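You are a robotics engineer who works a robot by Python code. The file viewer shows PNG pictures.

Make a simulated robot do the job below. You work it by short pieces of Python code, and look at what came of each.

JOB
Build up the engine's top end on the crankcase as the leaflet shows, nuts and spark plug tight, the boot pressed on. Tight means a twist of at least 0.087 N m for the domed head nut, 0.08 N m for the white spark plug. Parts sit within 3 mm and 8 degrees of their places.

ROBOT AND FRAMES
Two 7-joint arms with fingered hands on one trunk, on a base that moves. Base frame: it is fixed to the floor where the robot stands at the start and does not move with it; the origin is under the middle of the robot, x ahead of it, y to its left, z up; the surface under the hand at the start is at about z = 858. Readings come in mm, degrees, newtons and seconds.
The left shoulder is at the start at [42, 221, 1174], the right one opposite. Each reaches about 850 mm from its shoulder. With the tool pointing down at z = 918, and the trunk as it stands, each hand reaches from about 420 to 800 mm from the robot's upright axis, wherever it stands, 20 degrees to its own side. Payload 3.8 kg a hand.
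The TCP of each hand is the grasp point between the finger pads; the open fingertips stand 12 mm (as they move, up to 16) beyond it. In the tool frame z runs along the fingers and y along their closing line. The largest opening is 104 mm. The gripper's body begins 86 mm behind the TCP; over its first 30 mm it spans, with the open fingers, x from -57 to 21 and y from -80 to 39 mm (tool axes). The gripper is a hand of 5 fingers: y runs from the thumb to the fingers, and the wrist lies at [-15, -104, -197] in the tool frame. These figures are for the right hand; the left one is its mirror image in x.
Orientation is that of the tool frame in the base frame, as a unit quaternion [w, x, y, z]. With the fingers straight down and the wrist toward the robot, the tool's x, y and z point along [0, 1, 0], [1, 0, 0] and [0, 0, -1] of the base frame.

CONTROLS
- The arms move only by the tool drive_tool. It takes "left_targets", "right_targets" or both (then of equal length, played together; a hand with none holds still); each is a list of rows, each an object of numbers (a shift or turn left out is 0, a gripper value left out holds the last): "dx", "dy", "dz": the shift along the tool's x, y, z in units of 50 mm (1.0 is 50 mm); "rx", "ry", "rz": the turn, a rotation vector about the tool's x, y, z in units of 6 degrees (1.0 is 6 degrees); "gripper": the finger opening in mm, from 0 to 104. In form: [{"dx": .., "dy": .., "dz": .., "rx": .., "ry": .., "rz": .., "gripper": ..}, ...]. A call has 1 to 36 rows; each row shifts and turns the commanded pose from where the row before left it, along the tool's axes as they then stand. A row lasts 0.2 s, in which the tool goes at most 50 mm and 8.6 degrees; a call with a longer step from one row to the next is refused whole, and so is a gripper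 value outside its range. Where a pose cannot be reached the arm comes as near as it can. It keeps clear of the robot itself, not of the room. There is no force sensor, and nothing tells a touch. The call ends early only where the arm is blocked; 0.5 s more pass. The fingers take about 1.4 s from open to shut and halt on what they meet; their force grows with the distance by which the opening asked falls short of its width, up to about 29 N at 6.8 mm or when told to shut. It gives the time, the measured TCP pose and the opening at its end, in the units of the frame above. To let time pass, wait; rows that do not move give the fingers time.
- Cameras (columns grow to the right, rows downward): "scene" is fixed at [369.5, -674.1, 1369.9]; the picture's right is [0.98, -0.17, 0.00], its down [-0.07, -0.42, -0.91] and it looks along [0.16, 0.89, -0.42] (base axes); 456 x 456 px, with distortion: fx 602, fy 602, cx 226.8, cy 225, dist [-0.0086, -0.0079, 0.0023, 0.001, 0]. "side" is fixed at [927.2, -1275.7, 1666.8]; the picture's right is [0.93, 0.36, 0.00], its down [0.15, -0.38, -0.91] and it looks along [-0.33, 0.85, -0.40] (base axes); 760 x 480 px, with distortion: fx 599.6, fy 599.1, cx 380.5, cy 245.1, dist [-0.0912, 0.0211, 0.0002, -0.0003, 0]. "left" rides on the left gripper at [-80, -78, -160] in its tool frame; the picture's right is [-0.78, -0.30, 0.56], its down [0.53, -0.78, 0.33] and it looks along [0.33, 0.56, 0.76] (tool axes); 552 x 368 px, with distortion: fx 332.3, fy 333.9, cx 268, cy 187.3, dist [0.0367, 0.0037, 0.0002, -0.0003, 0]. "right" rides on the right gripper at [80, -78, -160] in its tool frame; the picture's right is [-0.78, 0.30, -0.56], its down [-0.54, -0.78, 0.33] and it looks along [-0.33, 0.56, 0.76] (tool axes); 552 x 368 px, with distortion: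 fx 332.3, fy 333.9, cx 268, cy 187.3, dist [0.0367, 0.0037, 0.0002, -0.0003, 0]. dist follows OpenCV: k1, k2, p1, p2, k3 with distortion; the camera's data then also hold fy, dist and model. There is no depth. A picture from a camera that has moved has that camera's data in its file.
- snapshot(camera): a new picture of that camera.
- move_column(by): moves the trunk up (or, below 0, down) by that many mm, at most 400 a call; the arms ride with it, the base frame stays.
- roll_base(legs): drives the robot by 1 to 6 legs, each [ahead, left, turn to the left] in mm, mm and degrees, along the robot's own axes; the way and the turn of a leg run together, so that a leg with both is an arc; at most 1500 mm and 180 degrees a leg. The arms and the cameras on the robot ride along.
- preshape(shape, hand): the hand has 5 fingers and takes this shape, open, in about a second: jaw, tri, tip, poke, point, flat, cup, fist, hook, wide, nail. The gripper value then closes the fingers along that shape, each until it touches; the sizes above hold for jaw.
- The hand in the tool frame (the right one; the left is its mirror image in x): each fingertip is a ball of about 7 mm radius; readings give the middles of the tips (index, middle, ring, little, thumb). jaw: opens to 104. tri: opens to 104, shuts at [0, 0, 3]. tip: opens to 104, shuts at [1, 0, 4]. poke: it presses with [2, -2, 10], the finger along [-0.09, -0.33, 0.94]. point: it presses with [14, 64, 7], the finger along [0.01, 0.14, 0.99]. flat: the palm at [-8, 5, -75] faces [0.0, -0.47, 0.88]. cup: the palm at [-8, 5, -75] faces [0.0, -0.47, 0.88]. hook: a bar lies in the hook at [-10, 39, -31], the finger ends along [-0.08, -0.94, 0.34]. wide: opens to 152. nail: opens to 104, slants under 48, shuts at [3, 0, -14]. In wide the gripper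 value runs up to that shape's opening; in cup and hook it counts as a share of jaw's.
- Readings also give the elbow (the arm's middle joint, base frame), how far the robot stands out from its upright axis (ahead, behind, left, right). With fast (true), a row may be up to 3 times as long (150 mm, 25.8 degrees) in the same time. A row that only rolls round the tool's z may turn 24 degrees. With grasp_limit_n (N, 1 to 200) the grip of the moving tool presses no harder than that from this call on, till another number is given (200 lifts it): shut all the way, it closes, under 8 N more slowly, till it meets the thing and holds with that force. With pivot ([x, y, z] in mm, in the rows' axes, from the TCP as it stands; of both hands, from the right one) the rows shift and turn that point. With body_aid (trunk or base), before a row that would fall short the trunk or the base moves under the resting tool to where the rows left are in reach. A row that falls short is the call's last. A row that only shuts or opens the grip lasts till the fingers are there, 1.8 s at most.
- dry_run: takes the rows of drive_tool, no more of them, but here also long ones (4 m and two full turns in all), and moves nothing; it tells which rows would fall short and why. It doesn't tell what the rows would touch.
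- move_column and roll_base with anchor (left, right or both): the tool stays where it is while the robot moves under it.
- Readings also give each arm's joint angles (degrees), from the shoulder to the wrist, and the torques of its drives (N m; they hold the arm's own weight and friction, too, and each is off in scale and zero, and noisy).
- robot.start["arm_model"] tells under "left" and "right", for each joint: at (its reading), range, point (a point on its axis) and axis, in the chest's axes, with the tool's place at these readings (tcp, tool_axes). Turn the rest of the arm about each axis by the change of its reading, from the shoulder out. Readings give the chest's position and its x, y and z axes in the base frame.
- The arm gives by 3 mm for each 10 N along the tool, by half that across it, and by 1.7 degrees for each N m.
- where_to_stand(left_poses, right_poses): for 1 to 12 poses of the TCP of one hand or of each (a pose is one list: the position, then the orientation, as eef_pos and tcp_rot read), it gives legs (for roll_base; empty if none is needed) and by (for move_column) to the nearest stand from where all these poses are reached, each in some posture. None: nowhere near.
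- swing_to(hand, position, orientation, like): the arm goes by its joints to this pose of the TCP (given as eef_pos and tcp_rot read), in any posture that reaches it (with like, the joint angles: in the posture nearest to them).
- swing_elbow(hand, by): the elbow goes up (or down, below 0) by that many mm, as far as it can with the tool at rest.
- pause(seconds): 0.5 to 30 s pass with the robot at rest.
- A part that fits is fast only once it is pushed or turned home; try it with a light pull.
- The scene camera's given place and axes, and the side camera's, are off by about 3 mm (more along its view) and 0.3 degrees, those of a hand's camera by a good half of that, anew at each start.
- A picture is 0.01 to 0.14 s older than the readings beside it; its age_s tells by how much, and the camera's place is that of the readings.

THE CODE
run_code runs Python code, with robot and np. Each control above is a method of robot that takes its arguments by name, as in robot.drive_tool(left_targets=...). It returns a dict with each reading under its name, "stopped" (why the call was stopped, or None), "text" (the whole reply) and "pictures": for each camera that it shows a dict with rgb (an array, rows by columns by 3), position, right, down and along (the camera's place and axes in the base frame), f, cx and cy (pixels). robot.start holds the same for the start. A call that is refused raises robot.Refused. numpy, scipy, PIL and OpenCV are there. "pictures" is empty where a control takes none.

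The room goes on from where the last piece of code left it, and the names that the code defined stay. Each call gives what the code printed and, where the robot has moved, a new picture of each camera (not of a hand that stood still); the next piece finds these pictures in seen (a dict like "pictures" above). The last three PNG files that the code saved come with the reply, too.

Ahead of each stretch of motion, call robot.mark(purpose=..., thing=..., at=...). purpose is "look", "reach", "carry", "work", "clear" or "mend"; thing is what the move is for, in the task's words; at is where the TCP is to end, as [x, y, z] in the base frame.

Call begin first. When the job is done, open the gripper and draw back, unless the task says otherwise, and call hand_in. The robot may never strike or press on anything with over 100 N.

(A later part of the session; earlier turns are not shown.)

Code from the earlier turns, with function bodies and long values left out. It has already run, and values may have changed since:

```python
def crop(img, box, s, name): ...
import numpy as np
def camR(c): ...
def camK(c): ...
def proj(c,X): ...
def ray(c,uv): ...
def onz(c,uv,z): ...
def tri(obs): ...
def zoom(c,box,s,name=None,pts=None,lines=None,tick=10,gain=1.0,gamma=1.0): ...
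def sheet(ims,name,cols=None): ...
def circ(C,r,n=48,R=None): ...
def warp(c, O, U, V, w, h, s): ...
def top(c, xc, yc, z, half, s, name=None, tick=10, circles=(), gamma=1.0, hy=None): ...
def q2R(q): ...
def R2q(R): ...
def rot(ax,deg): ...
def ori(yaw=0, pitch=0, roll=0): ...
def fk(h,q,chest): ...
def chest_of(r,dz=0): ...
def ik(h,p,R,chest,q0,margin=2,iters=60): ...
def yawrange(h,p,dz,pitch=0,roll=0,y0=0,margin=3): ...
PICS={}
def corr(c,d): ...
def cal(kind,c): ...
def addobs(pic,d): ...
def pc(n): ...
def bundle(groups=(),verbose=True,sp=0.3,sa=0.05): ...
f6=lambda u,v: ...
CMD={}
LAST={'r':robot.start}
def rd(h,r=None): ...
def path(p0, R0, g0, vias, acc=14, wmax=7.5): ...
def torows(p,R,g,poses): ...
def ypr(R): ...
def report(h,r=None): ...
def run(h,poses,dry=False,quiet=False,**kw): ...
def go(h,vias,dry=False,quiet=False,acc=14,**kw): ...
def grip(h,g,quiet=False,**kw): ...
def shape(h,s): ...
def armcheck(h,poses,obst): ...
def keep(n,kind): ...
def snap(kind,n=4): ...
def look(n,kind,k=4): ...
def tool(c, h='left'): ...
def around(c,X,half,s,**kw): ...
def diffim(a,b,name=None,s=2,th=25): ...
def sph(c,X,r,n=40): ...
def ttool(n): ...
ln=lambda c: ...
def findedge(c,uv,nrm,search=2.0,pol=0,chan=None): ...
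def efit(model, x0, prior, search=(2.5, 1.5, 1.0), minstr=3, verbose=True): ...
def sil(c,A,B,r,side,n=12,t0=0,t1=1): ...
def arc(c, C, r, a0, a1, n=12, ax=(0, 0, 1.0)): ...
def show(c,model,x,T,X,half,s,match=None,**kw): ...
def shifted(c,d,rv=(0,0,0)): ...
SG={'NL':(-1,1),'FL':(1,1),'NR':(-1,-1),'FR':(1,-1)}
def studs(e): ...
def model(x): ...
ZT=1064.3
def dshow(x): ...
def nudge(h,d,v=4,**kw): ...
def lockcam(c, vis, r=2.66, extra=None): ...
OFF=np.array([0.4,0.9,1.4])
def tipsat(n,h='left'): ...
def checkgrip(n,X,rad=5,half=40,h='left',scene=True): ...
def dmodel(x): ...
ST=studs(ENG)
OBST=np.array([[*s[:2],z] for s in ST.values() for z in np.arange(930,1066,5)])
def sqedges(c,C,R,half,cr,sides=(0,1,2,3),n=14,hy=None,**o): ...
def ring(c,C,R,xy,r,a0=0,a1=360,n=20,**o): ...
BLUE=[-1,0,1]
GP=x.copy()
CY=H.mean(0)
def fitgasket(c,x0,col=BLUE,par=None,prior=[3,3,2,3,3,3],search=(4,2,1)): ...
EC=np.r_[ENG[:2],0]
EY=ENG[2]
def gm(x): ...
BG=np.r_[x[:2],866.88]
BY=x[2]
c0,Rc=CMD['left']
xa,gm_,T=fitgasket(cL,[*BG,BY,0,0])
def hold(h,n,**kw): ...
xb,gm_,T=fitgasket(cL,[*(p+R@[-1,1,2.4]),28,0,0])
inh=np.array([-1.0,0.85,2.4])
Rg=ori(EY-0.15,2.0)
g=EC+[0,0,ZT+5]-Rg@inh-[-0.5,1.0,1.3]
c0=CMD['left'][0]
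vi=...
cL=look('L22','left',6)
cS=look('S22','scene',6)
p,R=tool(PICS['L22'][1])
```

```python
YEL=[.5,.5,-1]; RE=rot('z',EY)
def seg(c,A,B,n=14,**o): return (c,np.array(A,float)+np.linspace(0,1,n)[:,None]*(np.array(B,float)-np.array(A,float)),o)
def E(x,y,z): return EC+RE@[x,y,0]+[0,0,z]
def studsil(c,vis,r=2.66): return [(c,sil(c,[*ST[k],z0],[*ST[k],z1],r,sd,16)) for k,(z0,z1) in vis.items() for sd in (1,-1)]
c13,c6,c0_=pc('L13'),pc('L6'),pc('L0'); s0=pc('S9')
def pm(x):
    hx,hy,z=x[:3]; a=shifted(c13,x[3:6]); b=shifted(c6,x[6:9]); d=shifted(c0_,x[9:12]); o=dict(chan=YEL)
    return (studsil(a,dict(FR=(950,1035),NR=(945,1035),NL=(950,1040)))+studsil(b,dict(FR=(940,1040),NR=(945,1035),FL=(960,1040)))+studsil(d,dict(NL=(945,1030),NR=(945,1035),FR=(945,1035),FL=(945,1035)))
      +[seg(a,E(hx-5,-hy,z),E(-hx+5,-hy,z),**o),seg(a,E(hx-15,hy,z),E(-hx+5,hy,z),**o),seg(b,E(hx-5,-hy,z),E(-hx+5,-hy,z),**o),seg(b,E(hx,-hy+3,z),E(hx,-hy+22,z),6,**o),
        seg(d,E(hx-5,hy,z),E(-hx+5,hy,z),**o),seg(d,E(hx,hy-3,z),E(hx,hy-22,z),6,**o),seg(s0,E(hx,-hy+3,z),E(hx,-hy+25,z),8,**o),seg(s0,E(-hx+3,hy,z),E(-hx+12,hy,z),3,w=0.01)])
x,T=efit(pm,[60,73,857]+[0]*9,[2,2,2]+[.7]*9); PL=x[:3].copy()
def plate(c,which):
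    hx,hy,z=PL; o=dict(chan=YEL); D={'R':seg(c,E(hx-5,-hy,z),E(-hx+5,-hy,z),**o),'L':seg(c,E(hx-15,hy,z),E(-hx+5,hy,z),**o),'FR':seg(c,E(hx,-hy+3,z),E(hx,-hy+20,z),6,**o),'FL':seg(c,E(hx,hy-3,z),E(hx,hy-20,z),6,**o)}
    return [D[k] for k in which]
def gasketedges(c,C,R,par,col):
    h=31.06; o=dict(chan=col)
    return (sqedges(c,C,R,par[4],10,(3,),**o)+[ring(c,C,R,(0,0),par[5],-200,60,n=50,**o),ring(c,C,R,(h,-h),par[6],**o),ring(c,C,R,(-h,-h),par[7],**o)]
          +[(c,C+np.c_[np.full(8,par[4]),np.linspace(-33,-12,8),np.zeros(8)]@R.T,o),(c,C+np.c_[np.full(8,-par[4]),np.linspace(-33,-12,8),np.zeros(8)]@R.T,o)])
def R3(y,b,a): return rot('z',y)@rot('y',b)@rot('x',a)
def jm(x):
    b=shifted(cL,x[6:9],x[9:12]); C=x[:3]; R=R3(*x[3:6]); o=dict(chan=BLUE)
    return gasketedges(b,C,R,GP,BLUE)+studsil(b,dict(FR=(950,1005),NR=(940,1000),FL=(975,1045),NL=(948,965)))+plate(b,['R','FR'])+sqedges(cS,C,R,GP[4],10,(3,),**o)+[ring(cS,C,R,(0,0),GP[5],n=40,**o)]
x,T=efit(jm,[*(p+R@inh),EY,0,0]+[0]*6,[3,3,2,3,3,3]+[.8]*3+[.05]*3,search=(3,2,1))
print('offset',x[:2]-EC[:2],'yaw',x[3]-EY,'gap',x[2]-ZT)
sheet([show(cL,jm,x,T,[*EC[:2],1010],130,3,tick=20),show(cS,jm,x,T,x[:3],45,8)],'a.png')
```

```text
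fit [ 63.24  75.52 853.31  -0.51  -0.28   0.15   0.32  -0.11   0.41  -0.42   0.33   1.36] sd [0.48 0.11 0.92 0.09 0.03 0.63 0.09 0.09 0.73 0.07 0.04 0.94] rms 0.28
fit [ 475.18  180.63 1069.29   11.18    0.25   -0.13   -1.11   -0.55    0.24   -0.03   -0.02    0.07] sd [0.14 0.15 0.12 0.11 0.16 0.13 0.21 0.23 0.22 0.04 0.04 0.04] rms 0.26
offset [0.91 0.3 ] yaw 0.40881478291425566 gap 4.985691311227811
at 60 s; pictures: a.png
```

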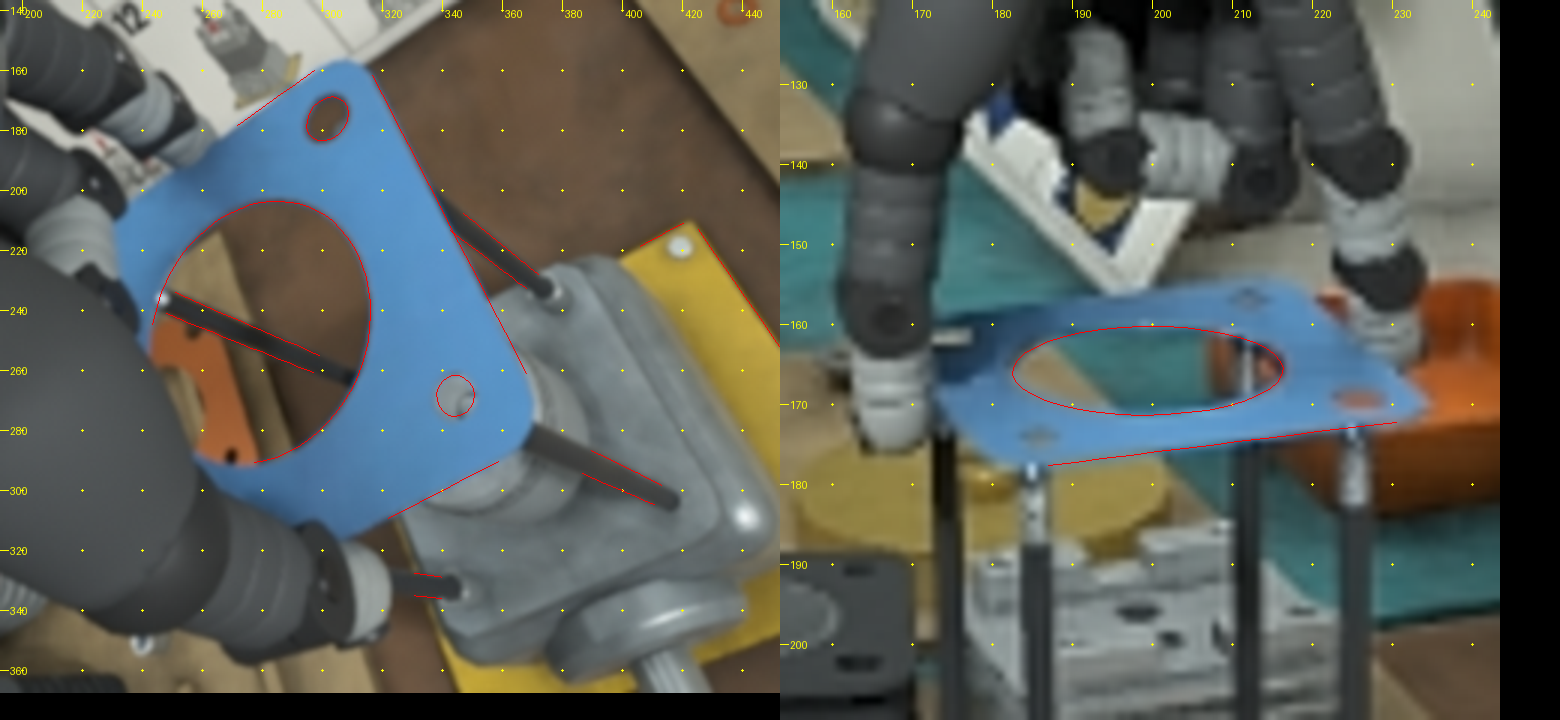

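```python
def fixpose(h,C,Rerr,target,v=3,**kw):
    # move the hand so that the held point C goes to target and the held turn Rerr is undone
    p,R=CMD[h]; pt=p+OFF; Q=Rerr.T
    return go(h,[dict(p=np.array(target)+Q@(pt-C)-OFF,R=Q@R,v=v,w=1.5)],**kw)
r=fixpose('left',x[:3],R3(*x[3:6])@RE.T,EC+[0,0,ZT+2])
cL=look('L23','left',6); cS=look('S23','scene',6); p,R=tool(PICS['L23'][1])
x,T=efit(jm,[*(p+R@inh),EY,0,0]+[0]*6,[3,3,2,3,3,3]+[.8]*3+[.05]*3,search=(3,2,1))
print('offset',x[:2]-EC[:2],'yaw',x[3]-EY,'gap',x[2]-ZT)
sheet([around(cL,[*ST['NR'],ZT],16,14,pts=proj(cL,[*ST['NR'],ZT])),around(cL,[*ST['FR'],ZT],16,14,pts=proj(cL,[*ST['FR'],ZT])),around(cS,x[:3],34,7)],'a.png')
```

```text
left t 60.6 cmd [ 472.75  179.85 1067.38] read-cmd [-0.15  2.85  0.82] rot [-0.   -0.04  0.01] ypr [10.22 -2.29  0.12] w 87.9 stop None
   q [72.8, 52.4, -47.4, 126.9, 52.0, -104.7, 65.0] tq [11.06, 2.37, 5.65, 0.7, -0.51, 0.25, 0.01] chest [3.8, -0.0, 1175.8]
   tips [[-0.2, 49.2, 5.2], [9.2, -3.8, -55.3], [24.5, -5.5, -62.2], [37.6, -7.0, -67.4], [0.6, -48.8, 4.0]]
fit [ 473.85  180.1  1066.67   10.73    0.17   -0.2    -0.54   -0.76    1.14    0.05    0.      0.06] sd [0.14 0.17 0.13 0.11 0.16 0.13 0.21 0.27 0.24 0.04 0.04 0.04] rms 0.25
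offset [-0.42 -0.24] yaw -0.04541570421891983 gap 2.3743417642683653
at 61 s; pictures: scene, side, a.png
```

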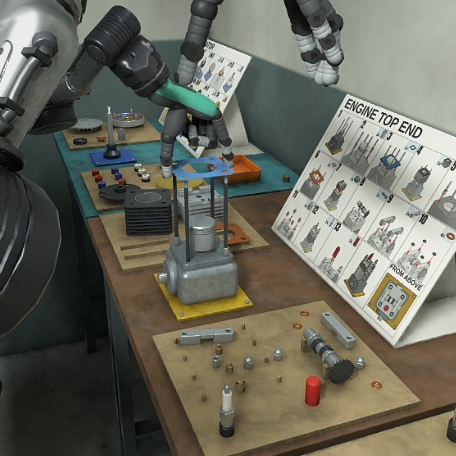

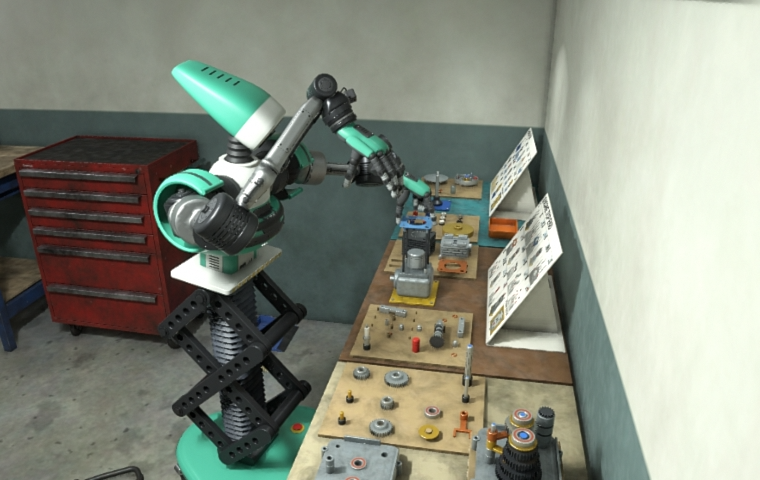

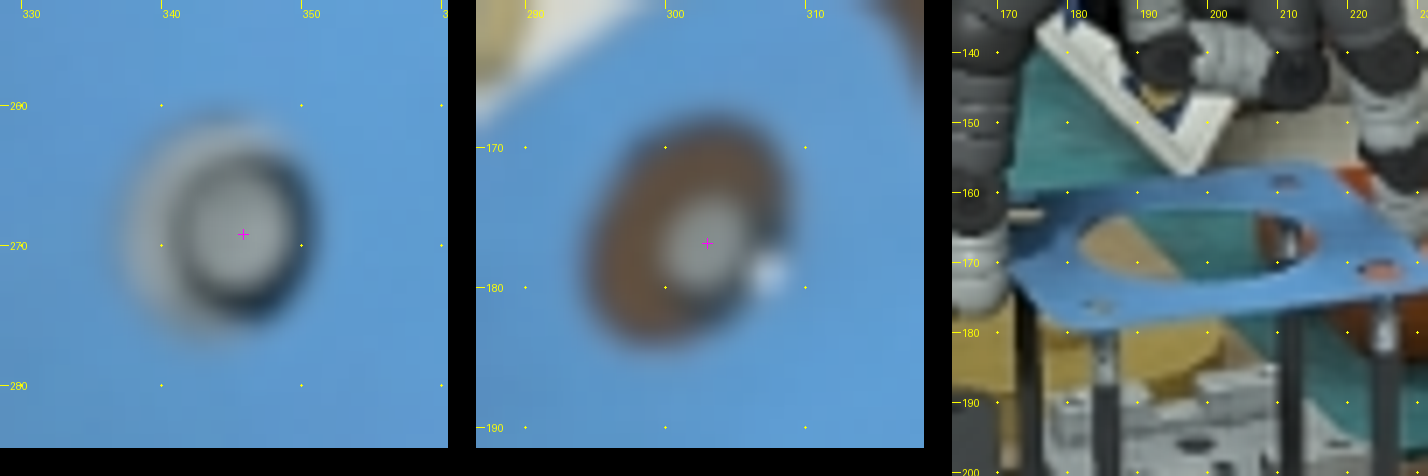

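```python
c0=CMD['left'][0]
r=go('left',[dict(p=c0+[0.4,0.2,-1],v=1.5,b=.5),dict(p=c0+[0.4,0.2,-7],v=2,b=1),dict(p=c0+[0.4,0.2,-20],v=5)])
cL=look('L24','left',3); cS=look('S24','scene',3)
sheet([zoom(cL,(210,130,400,340),3,tick=20),zoom(cS,(150,140,250,215),8)],'a.png')
```

```text
left t 62.3 cmd [ 473.15  180.05 1047.38] read-cmd [-0.65  1.15  0.62] rot [0.07 0.04 0.02] ypr [10.22 -2.22  0.21] w 87.9 stop None
   q [70.2, 53.3, -48.5, 127.8, 49.8, -102.6, 65.7] tq [11.32, 1.94, 5.35, 0.86, -0.68, 0.33, 0.01] chest [3.9, -0.0, 1175.8]
   tips [[-0.2, 49.2, 5.2], [9.2, -3.8, -55.3], [24.5, -5.5, -62.2], [37.6, -7.0, -67.4], [0.6, -48.8, 4.0]]
at 62 s; pictures: scene, left, side, a.png
```

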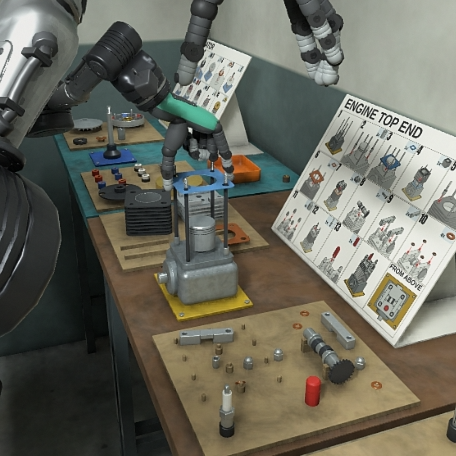

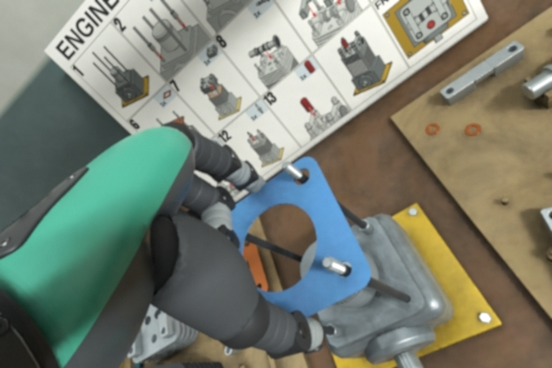

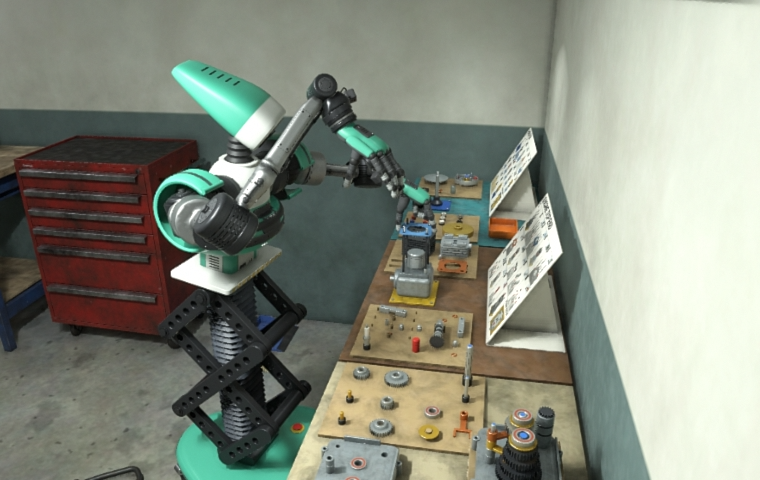

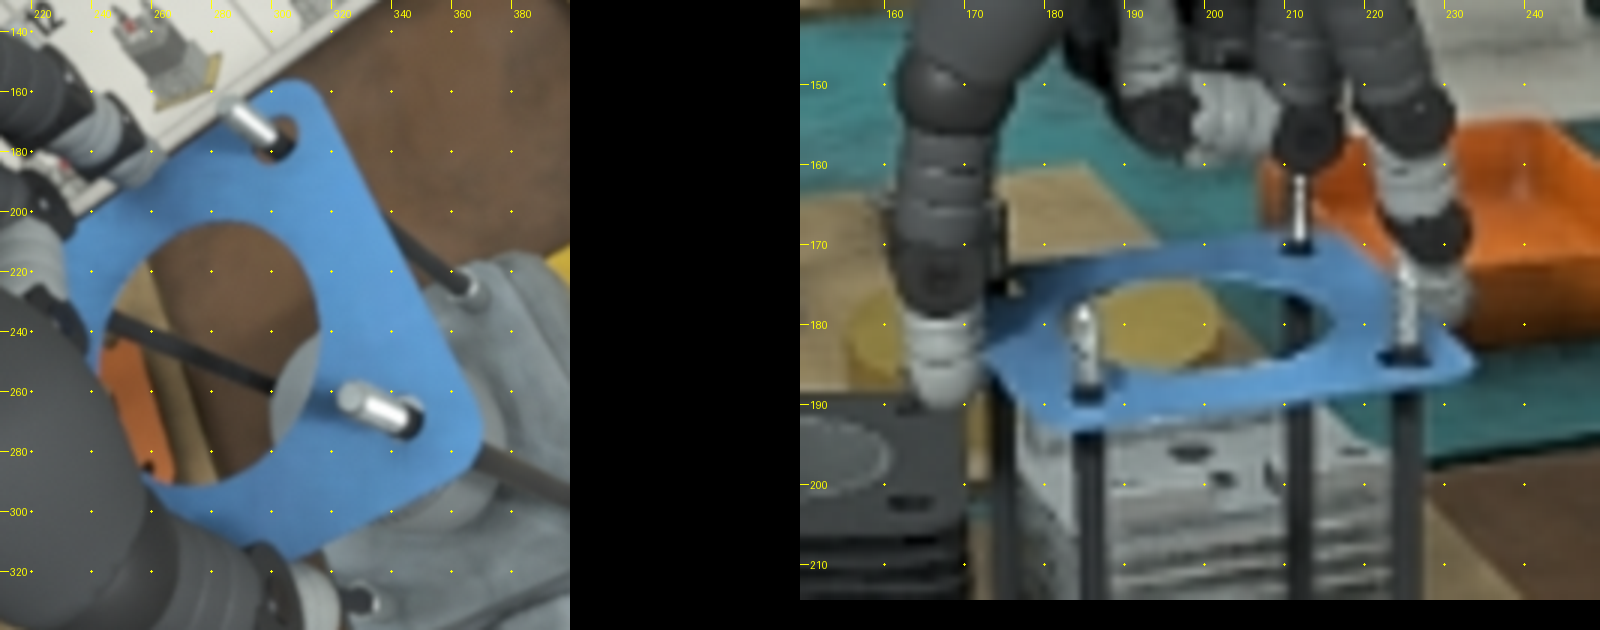

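```python
robot.mark(purpose='clear',thing='blue base gasket',at=CMD['left'][0].tolist())
r=grip('left',104,grasp_limit_n=20)
cL=look('L25','left',4); cS=look('S25','scene',4)
sheet([zoom(cL,(270,180,470,368),3.6,tick=20),zoom(cS,(160,195,245,280),8)],'a.png')
```

```text
left t 67.5 cmd [ 473.15  180.05 1047.38] read-cmd [-1.25  0.35  0.22] rot [-0.   -0.04  0.01] ypr [10.22 -2.29  0.12] w 95.0 stop None
   q [70.1, 53.4, -48.5, 128.0, 49.8, -102.5, 65.8] tq [11.29, 2.26, 5.4, 0.75, -0.59, 0.28, -0.02] chest [3.8, -0.0, 1175.8]
   tips [[-0.1, 55.2, 4.2], [8.9, -4.2, -47.0], [25.4, -7.0, -55.3], [35.6, -7.5, -62.5], [0.0, -58.7, 2.2]]
at 69 s; pictures: scene, left, side, a.png
```

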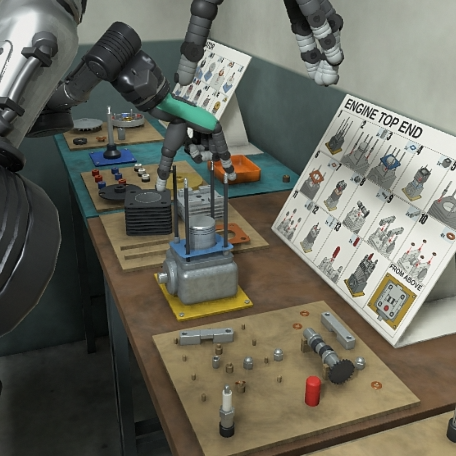

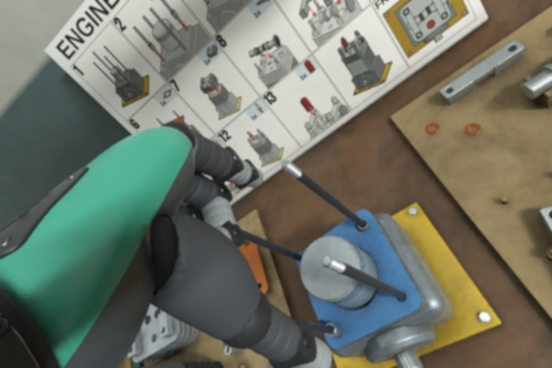

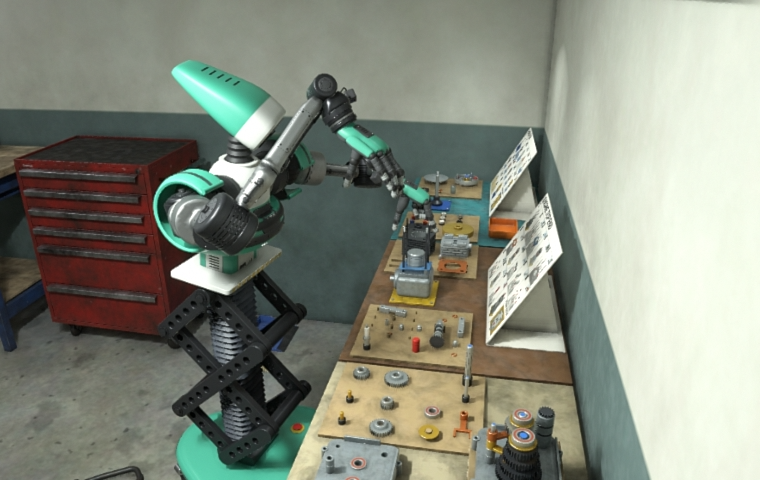

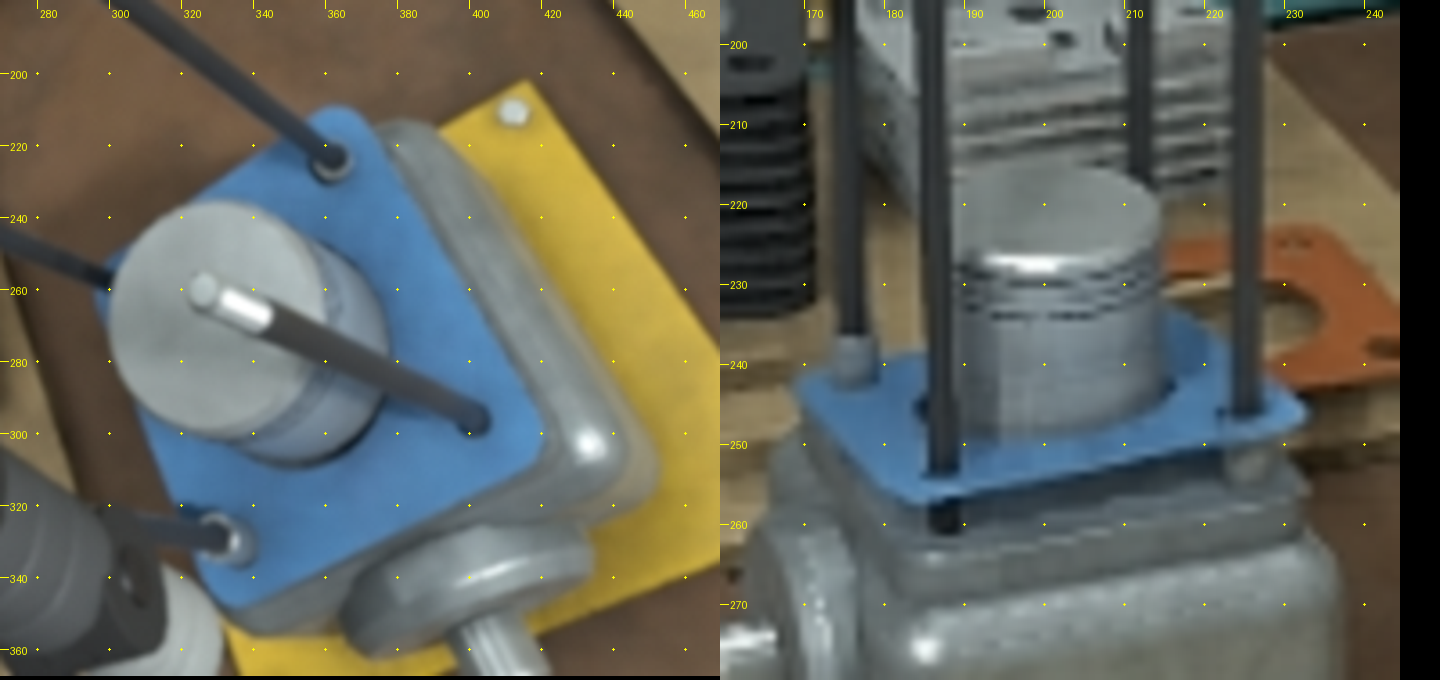

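```python
cL=look('L25','left',8); cS=look('S25','scene',8)
def jm2(x):
    b=shifted(cL,x[6:9],x[9:12]); C=x[:3]; R=R3(*x[3:6]); o=dict(chan=BLUE); H=GP[4]
    f=lambda c,a,b_,n=10:(c,C+np.linspace(a,b_,n)@R.T,o)
    return ([f(b,[33,-H,0],[-33,-H,0]),f(b,[-H,-33,0],[-H,33,0]),f(b,[H,-33,0],[H,0,0]),f(b,[-20,H,0],[15,H,0])]+studsil(b,dict(FR=(960,1040),NR=(955,1040),FL=(960,1010)))+plate(b,['R','FR'])
       +[f(cS,[22,-H,0],[-22,-H,0]),f(cS,[-H,-33,0],[-H,33,0]),f(cS,[-22,H,0],[-14,H,0],3)])
x,T=efit(jm2,[*EC[:2],937,EY,0,-8]+[0]*6,[2,2,3,2,6,6]+[.8]*3+[.05]*3,search=(3,2,1))
R=R3(*x[3:6]); 
for k,(a,b) in SG.items(): q=x[:3]+R@[31.06*a,31.06*b,0]; print(k,RE.T@(q-np.r_[ST[k],0]))
cL=shifted(cL,x[6:9],x[9:12])
sheet([around(cL,[*ST['FR'],942],14,18,gamma=.8),around(cL,[*ST['NL'],940],14,18,gamma=.8),around(cS,[*ST['FR'],940],12,21,gamma=.8)],'a.png')
```

```text
fit [474.05 180.75 936.26  11.1   -2.    -8.17   0.26  -0.16   0.72   0.04  -0.01   0.03] sd [0.1  0.12 0.15 0.13 0.27 0.16 0.19 0.19 0.39 0.03 0.04 0.03] rms 0.16
NL [ -0.14  -0.04 930.76]
FL [ -0.18   0.31 932.93]
NR [ -0.1    0.59 939.59]
FR [ -0.14   0.94 941.75]
at 73 s; pictures: a.png
```

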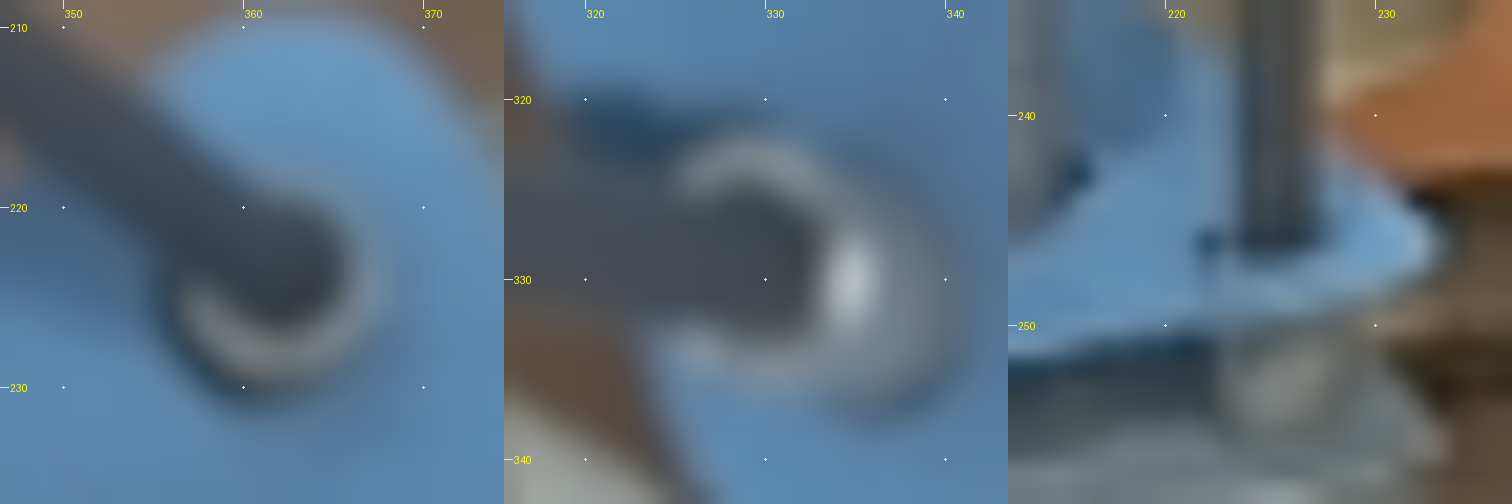

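```python
IT=np.array([-0.2,58.3,3.0])
def tippose(pt,R): return np.array(pt)-R@IT-OFF
for yw,pt in ((62,12),):
    Rp=ori(yw,pt); c0=CMD['left'][0]
    vi=[dict(p=c0+[0,0,38],v=20,b=15),dict(p=tippose(E(16,-58,1088),ori(45,6)),R=ori(45,6),v=40,b=30),dict(p=tippose(E(17,-50,990),Rp),R=Rp,v=35,b=20),dict(p=tippose(E(19,-37.5,956),Rp),v=15)]
    ps=path(*CMD['left'],104,vi); armcheck('left',ps,OBST); r=run('left',ps,dry=True)
# rough model of the hand in the tip shape: capsules in the tool frame (left hand)
def handcaps(tips,shape='tip'):
    t=np.array(tips,float); C=[]
    kn=[np.array([x,y,z]) for x,y,z in ((-15,27,-76),(7,30,-74),(29,27,-76),(50,20,-80))]
    for i in range(4):
        if t[i][2]<-35: pip=np.array([kn[i][0]*.6+t[i][0]*.4,23-3*i,-31-1.5*i]); dip=np.array([t[i][0],t[i][1]+3,t[i][2]+17])
        else:
            d=t[i]-kn[i]; Ld=np.linalg.norm(d); n=np.array([0,d[2],-d[1]])/Ld; s=np.sqrt(max(0,45**2-(Ld/2)**2)); pip=(kn[i]+t[i])/2+n*s; dip=(pip+t[i])/2+n*s*.2
        C+=[(kn[i],pip,9.5),(pip,dip,8.5),(dip,t[i],7.5)]
    tb=np.array([-5,-27,-97]); mc=tb*.47+t[4]*.53+[0,-4,0]; C+=[(tb,mc,13),(mc,t[4]*.75+mc*.25,10),(t[4]*.75+mc*.25,t[4],7.5)]
    for k in kn: C.append((k+[0,-3,-3],np.array([k[0]*.7+5,-55,-122]),12))
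    return C
def handcheck(poses,tips,obst):
    C=handcaps(tips); best=(1e9,)
    for j,(p,R,_) in enumerate(poses):
        O=(obst-p-OFF)@R
        for i,(a,b,r) in enumerate(C):
            t=np.clip((O-a)@(b-a)/((b-a)@(b-a)),0,1); d=np.linalg.norm(O-a-t[:,None]*(b-a),axis=1); k=d.argmin()
            if d[k]-r<best[0]: best=(round(d[k]-r,1),j,i,obst[k].round())
    return best
tips=LAST['r']['left_fingertips']; tips[0]=IT.tolist()
print(handcheck(ps[1:]+[(tippose(E(19,-39.5,938),Rp),Rp,0)],tips,OBST))
```

```text
{'fore': 89, 'wrist': 81, 'cam': 138, 'upper': 146} q [ 109.   17. -111.  104.   70. -112.  145.] e 0.1
14 rows: every row is in reach
left fingertips at the last pose, as now bent (base frame): [[497.0, 145.0, 954.0], [457.0, 88.0, 992.0], [441.0, 92.0, 999.0], [430.0, 95.0, 1005.0], [445.0, 46.0, 932.0]]
(np.float64(6.2), 12, 2, array([511., 156., 955.]))
at 75 s; pictures: scene, side
```

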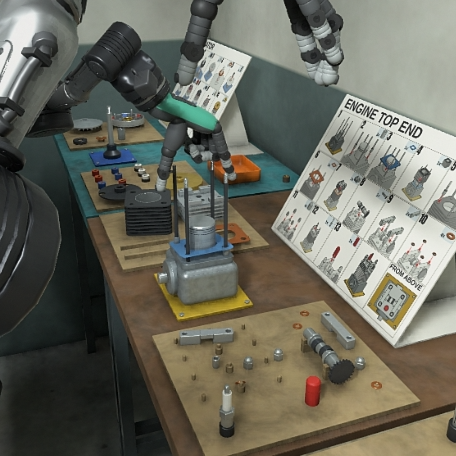

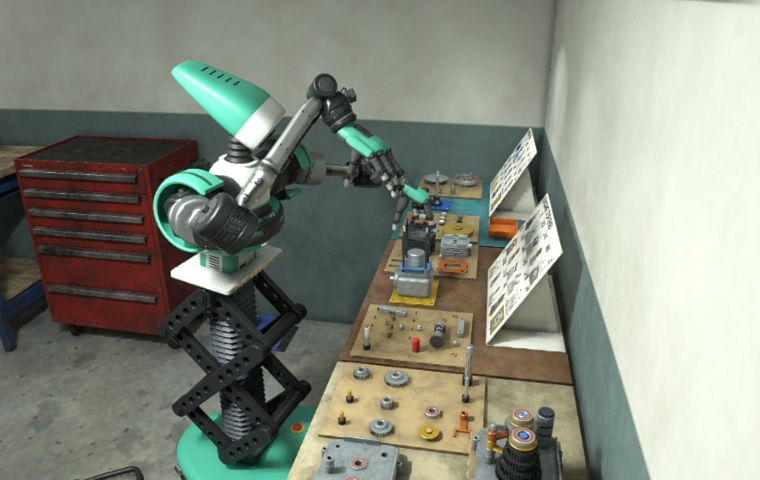

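```python
robot.mark(purpose='mend',thing='blue base gasket',at=tippose(E(19,-39,940),Rp).tolist())
r=go('left',vi)
cL=look('L26','left',4); cS=look('S26','scene',4); tp=tipsat('L26'); print(RE.T@(tp[0]-EC))
sheet([around(cL,tp[0],45,7,lines=[proj(cL,sph(cL,tp[0],7))],gamma=.8),around(cS,tp[0],32,10,lines=[proj(cS,sph(cS,tp[0],7))],gamma=.8)],'a.png')
```

```text
left t 78.5 cmd [472.31  95.34 945.41] read-cmd [-1.21  0.16  1.29] rot [-0.04  0.05 -0.04] ypr [ 61.95 -11.94   0.03] w 95.0 stop None
   q [117.5, 13.9, -119.2, 104.5, 78.1, -103.8, 146.9] tq [13.5, 1.23, 5.07, -0.89, -0.38, -0.77, 0.01] chest [4.0, 0.6, 1175.7]
   tips [[0.4, 54.2, 4.3], [8.9, -4.2, -47.0], [25.4, -7.0, -55.3], [35.6, -7.5, -62.5], [0.0, -58.7, 2.2]]
[ 14.81 -40.28 953.45]
at 80 s; pictures: scene, left, side, a.png
```

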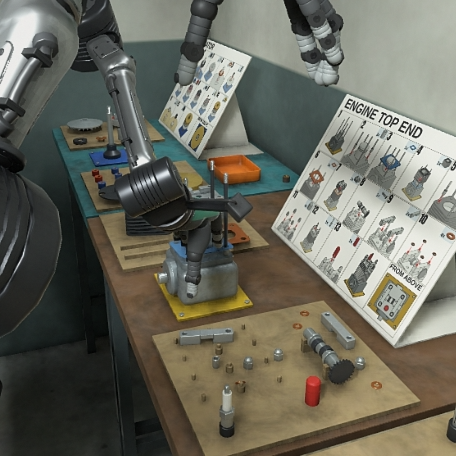

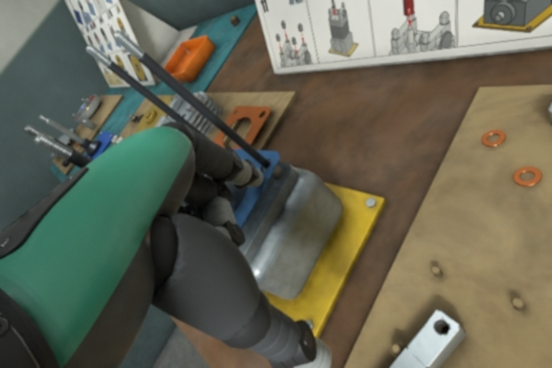

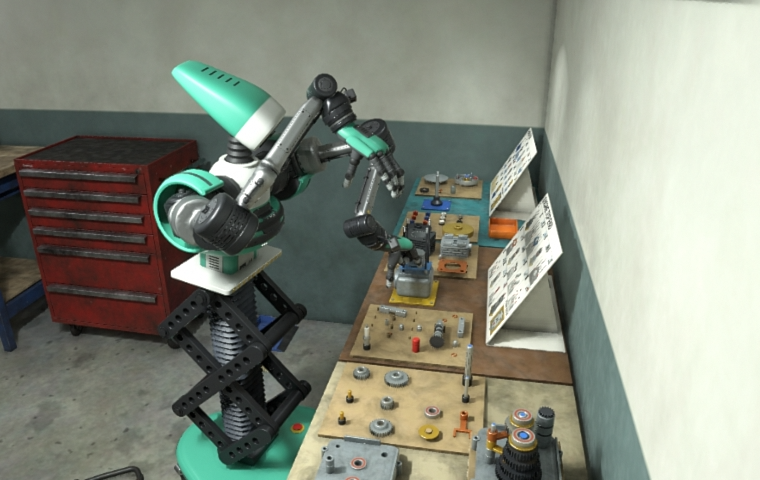

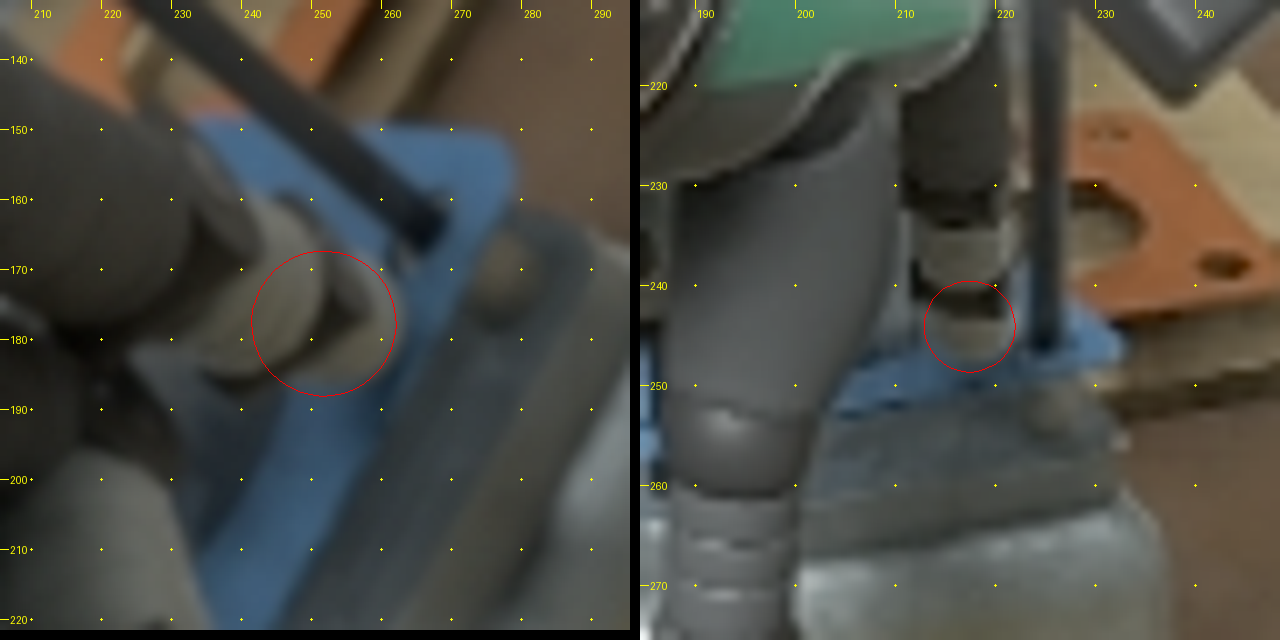

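```python
c0=CMD['left'][0]
r=go('left',[dict(p=c0+RE@[3.5,3,-2.5],v=3,b=1),dict(p=c0+RE@[3.5,1.2,-8],v=2)])
cL=look('L27','left',3); cS=look('S27','scene',3); tp=tipsat('L27'); print(RE.T@(tp[0]-EC))
sheet([around(cL,tp[0],45,7,gamma=.8),around(cS,tp[0],32,10,gamma=.8)],'a.png')
```

```text
left t 82.9 cmd [475.52  97.18 937.41] read-cmd [-0.22  1.92  0.09] rot [-0.03  0.13  0.33] ypr [ 62.31 -11.91   0.1 ] w 95.0 stop None
   q [116.4, 13.8, -119.9, 103.5, 77.2, -103.2, 146.8] tq [13.79, 1.8, 4.81, -0.99, -0.48, -0.69, -0.01] chest [4.2, 0.5, 1175.7]
   tips [[0.4, 54.2, 4.3], [8.9, -4.2, -47.0], [25.4, -7.0, -55.3], [35.6, -7.5, -62.5], [0.0, -58.7, 2.2]]
[ 20.14 -37.02 945.83]
at 84 s; pictures: scene, left, side, a.png
```

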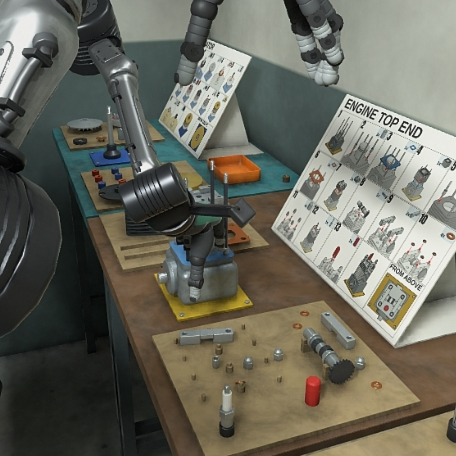

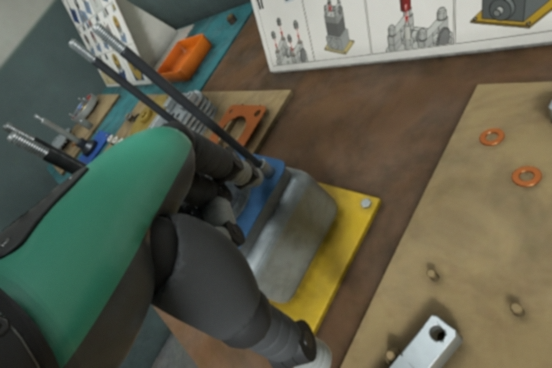

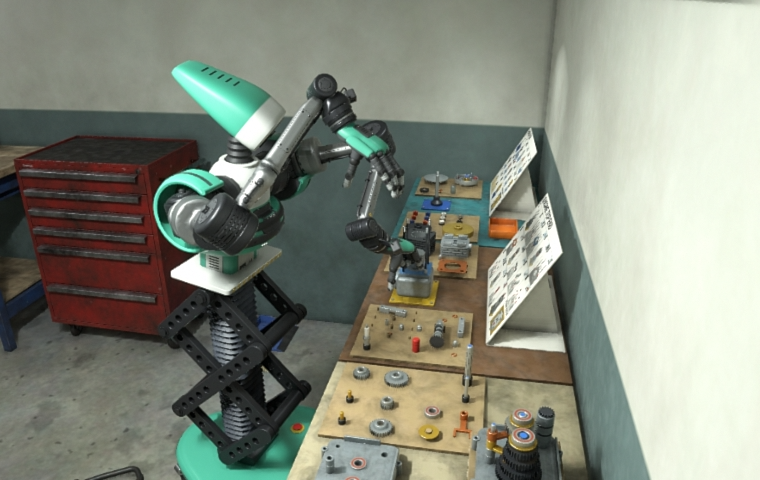

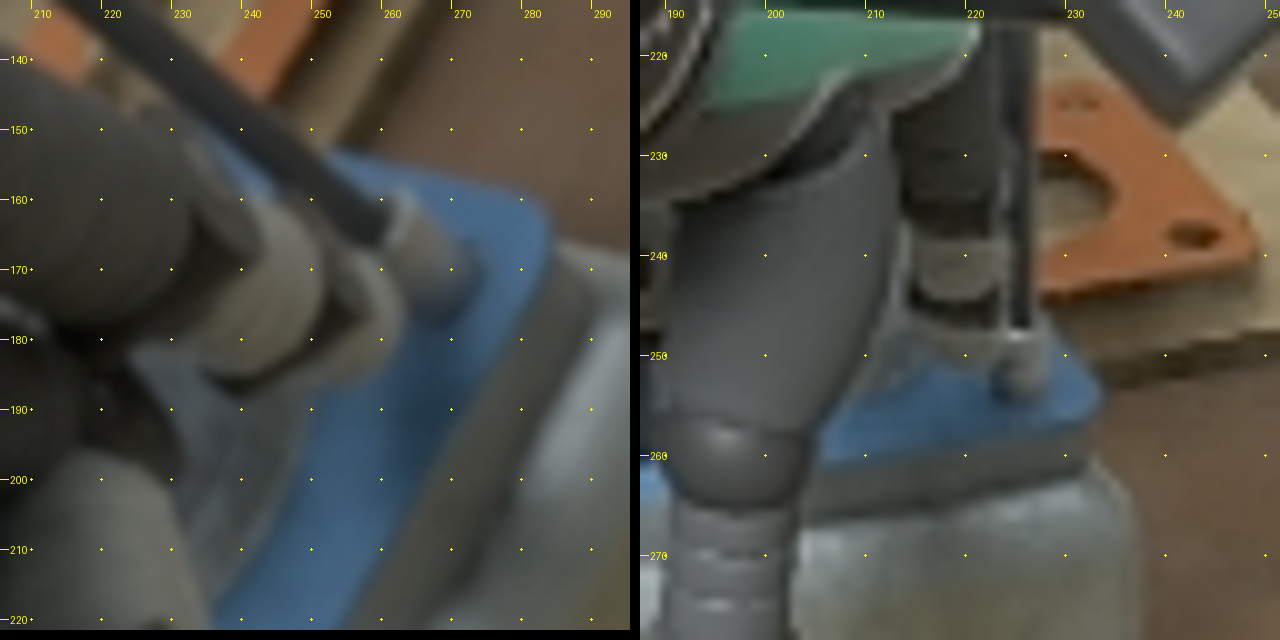

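```python
CYY=-4.5; Rc=ori(CYY); g=CY+Rc@[-4,0,0]; g[2]=918
robot.mark(purpose='reach',thing='cylinder',at=g.tolist())
c0=CMD['left'][0]
vi=[dict(p=c0+RE@[-3,-10,35],v=20,b=15),dict(p=tippose(E(12,-56,1100),ori(50,6)),R=ori(50,6),v=40,b=25),dict(p=[440,260,1105],R=ori(15,0),v=48,b=60),dict(p=[g[0],g[1]-10,1010],R=Rc,v=45,b=40),dict(p=[g[0],g[1]-1,962],v=25)]
ps=path(*CMD['left'],104,vi); armcheck('left',ps,OBST); tips=LAST['r']['left_fingertips']; print(handcheck(ps[2:],tips,OBST)); r=run('left',ps,dry=True)
```

```text
{'fore': 104, 'wrist': 82, 'cam': 153, 'upper': 175} q [ 132.  113. -119.  124.   75.  -63.   10.] e 0.2
(np.float64(17.1), 0, 2, array([ 511.,  156., 1000.]))
18 rows: every row is in reach
left fingertips at the last pose, as now bent (base frame): [[455.0, 427.0, 959.0], [398.0, 441.0, 1010.0], [397.0, 457.0, 1018.0], [396.0, 468.0, 1025.0], [343.0, 436.0, 961.0]]
at 84 s; pictures: scene, side
```

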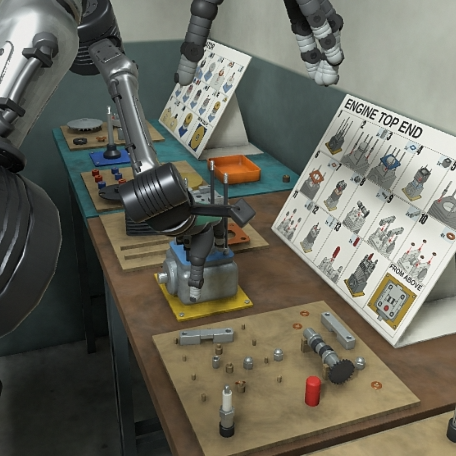

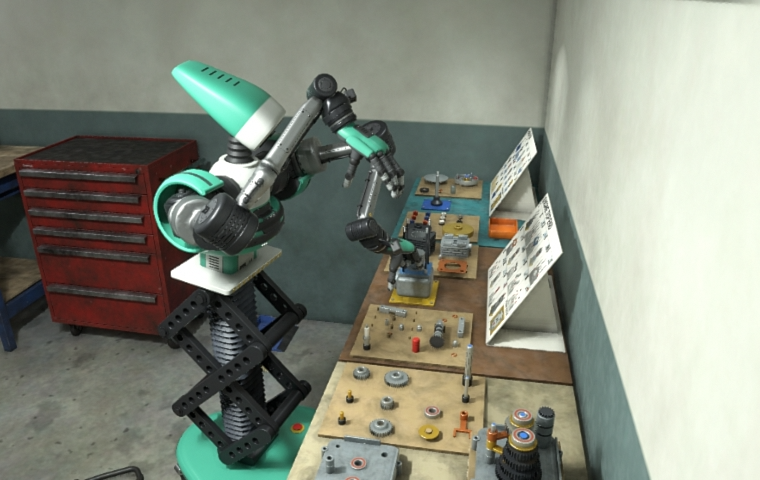

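```python
r=go('left',vi); r=shape('left','jaw')
cL=look('L28','left',6); cS=look('S28','scene',4); p,R=tool(PICS['L28'][1]); print(p,ypr(R))
sheet([top(cL,410,435,920.5,65,5.5,gamma=.6),top(cL,520,460,900,75,4.7)],'a.png')
```

```text
left t 90.1 cmd [402.07 430.16 962.  ] read-cmd [ 0.63  1.14 -1.5 ] rot [0.   0.   0.04] ypr [-4.46  0.    0.  ] w 95.0 stop None
   q [131.9, 113.3, -119.5, 123.7, 75.0, -63.4, 9.6] tq [3.95, -4.0, 5.8, 1.03, -0.11, 0.75, 0.01] chest [4.4, 0.9, 1175.9]
   tips [[0.4, 54.2, 4.3], [8.9, -4.2, -47.0], [25.4, -7.0, -55.3], [35.6, -7.5, -62.5], [0.0, -58.7, 2.2]]
left t 91.1 cmd [402.07 430.16 962.  ] read-cmd [ 0.43  1.04 -1.4 ] rot [-0.01 -0.16  0.04] ypr [-4.46 -0.16  0.01] w 96.4 stop None
   q [131.9, 113.2, -119.5, 123.7, 74.9, -63.4, 9.7] tq [4.64, -4.35, 6.09, 1.1, -0.05, 0.76, -0.03] chest [4.0, 0.9, 1176.0]
   tips [[-4.5, 57.0, 2.6], [10.3, 54.6, 4.8], [27.7, 51.2, 2.3], [43.0, 44.6, -13.9], [0.0, -58.7, 2.2]]
[402.67 430.3  963.06] [-4.33 -0.24 -0.04]
at 93 s; pictures: scene, left, side, a.png
```

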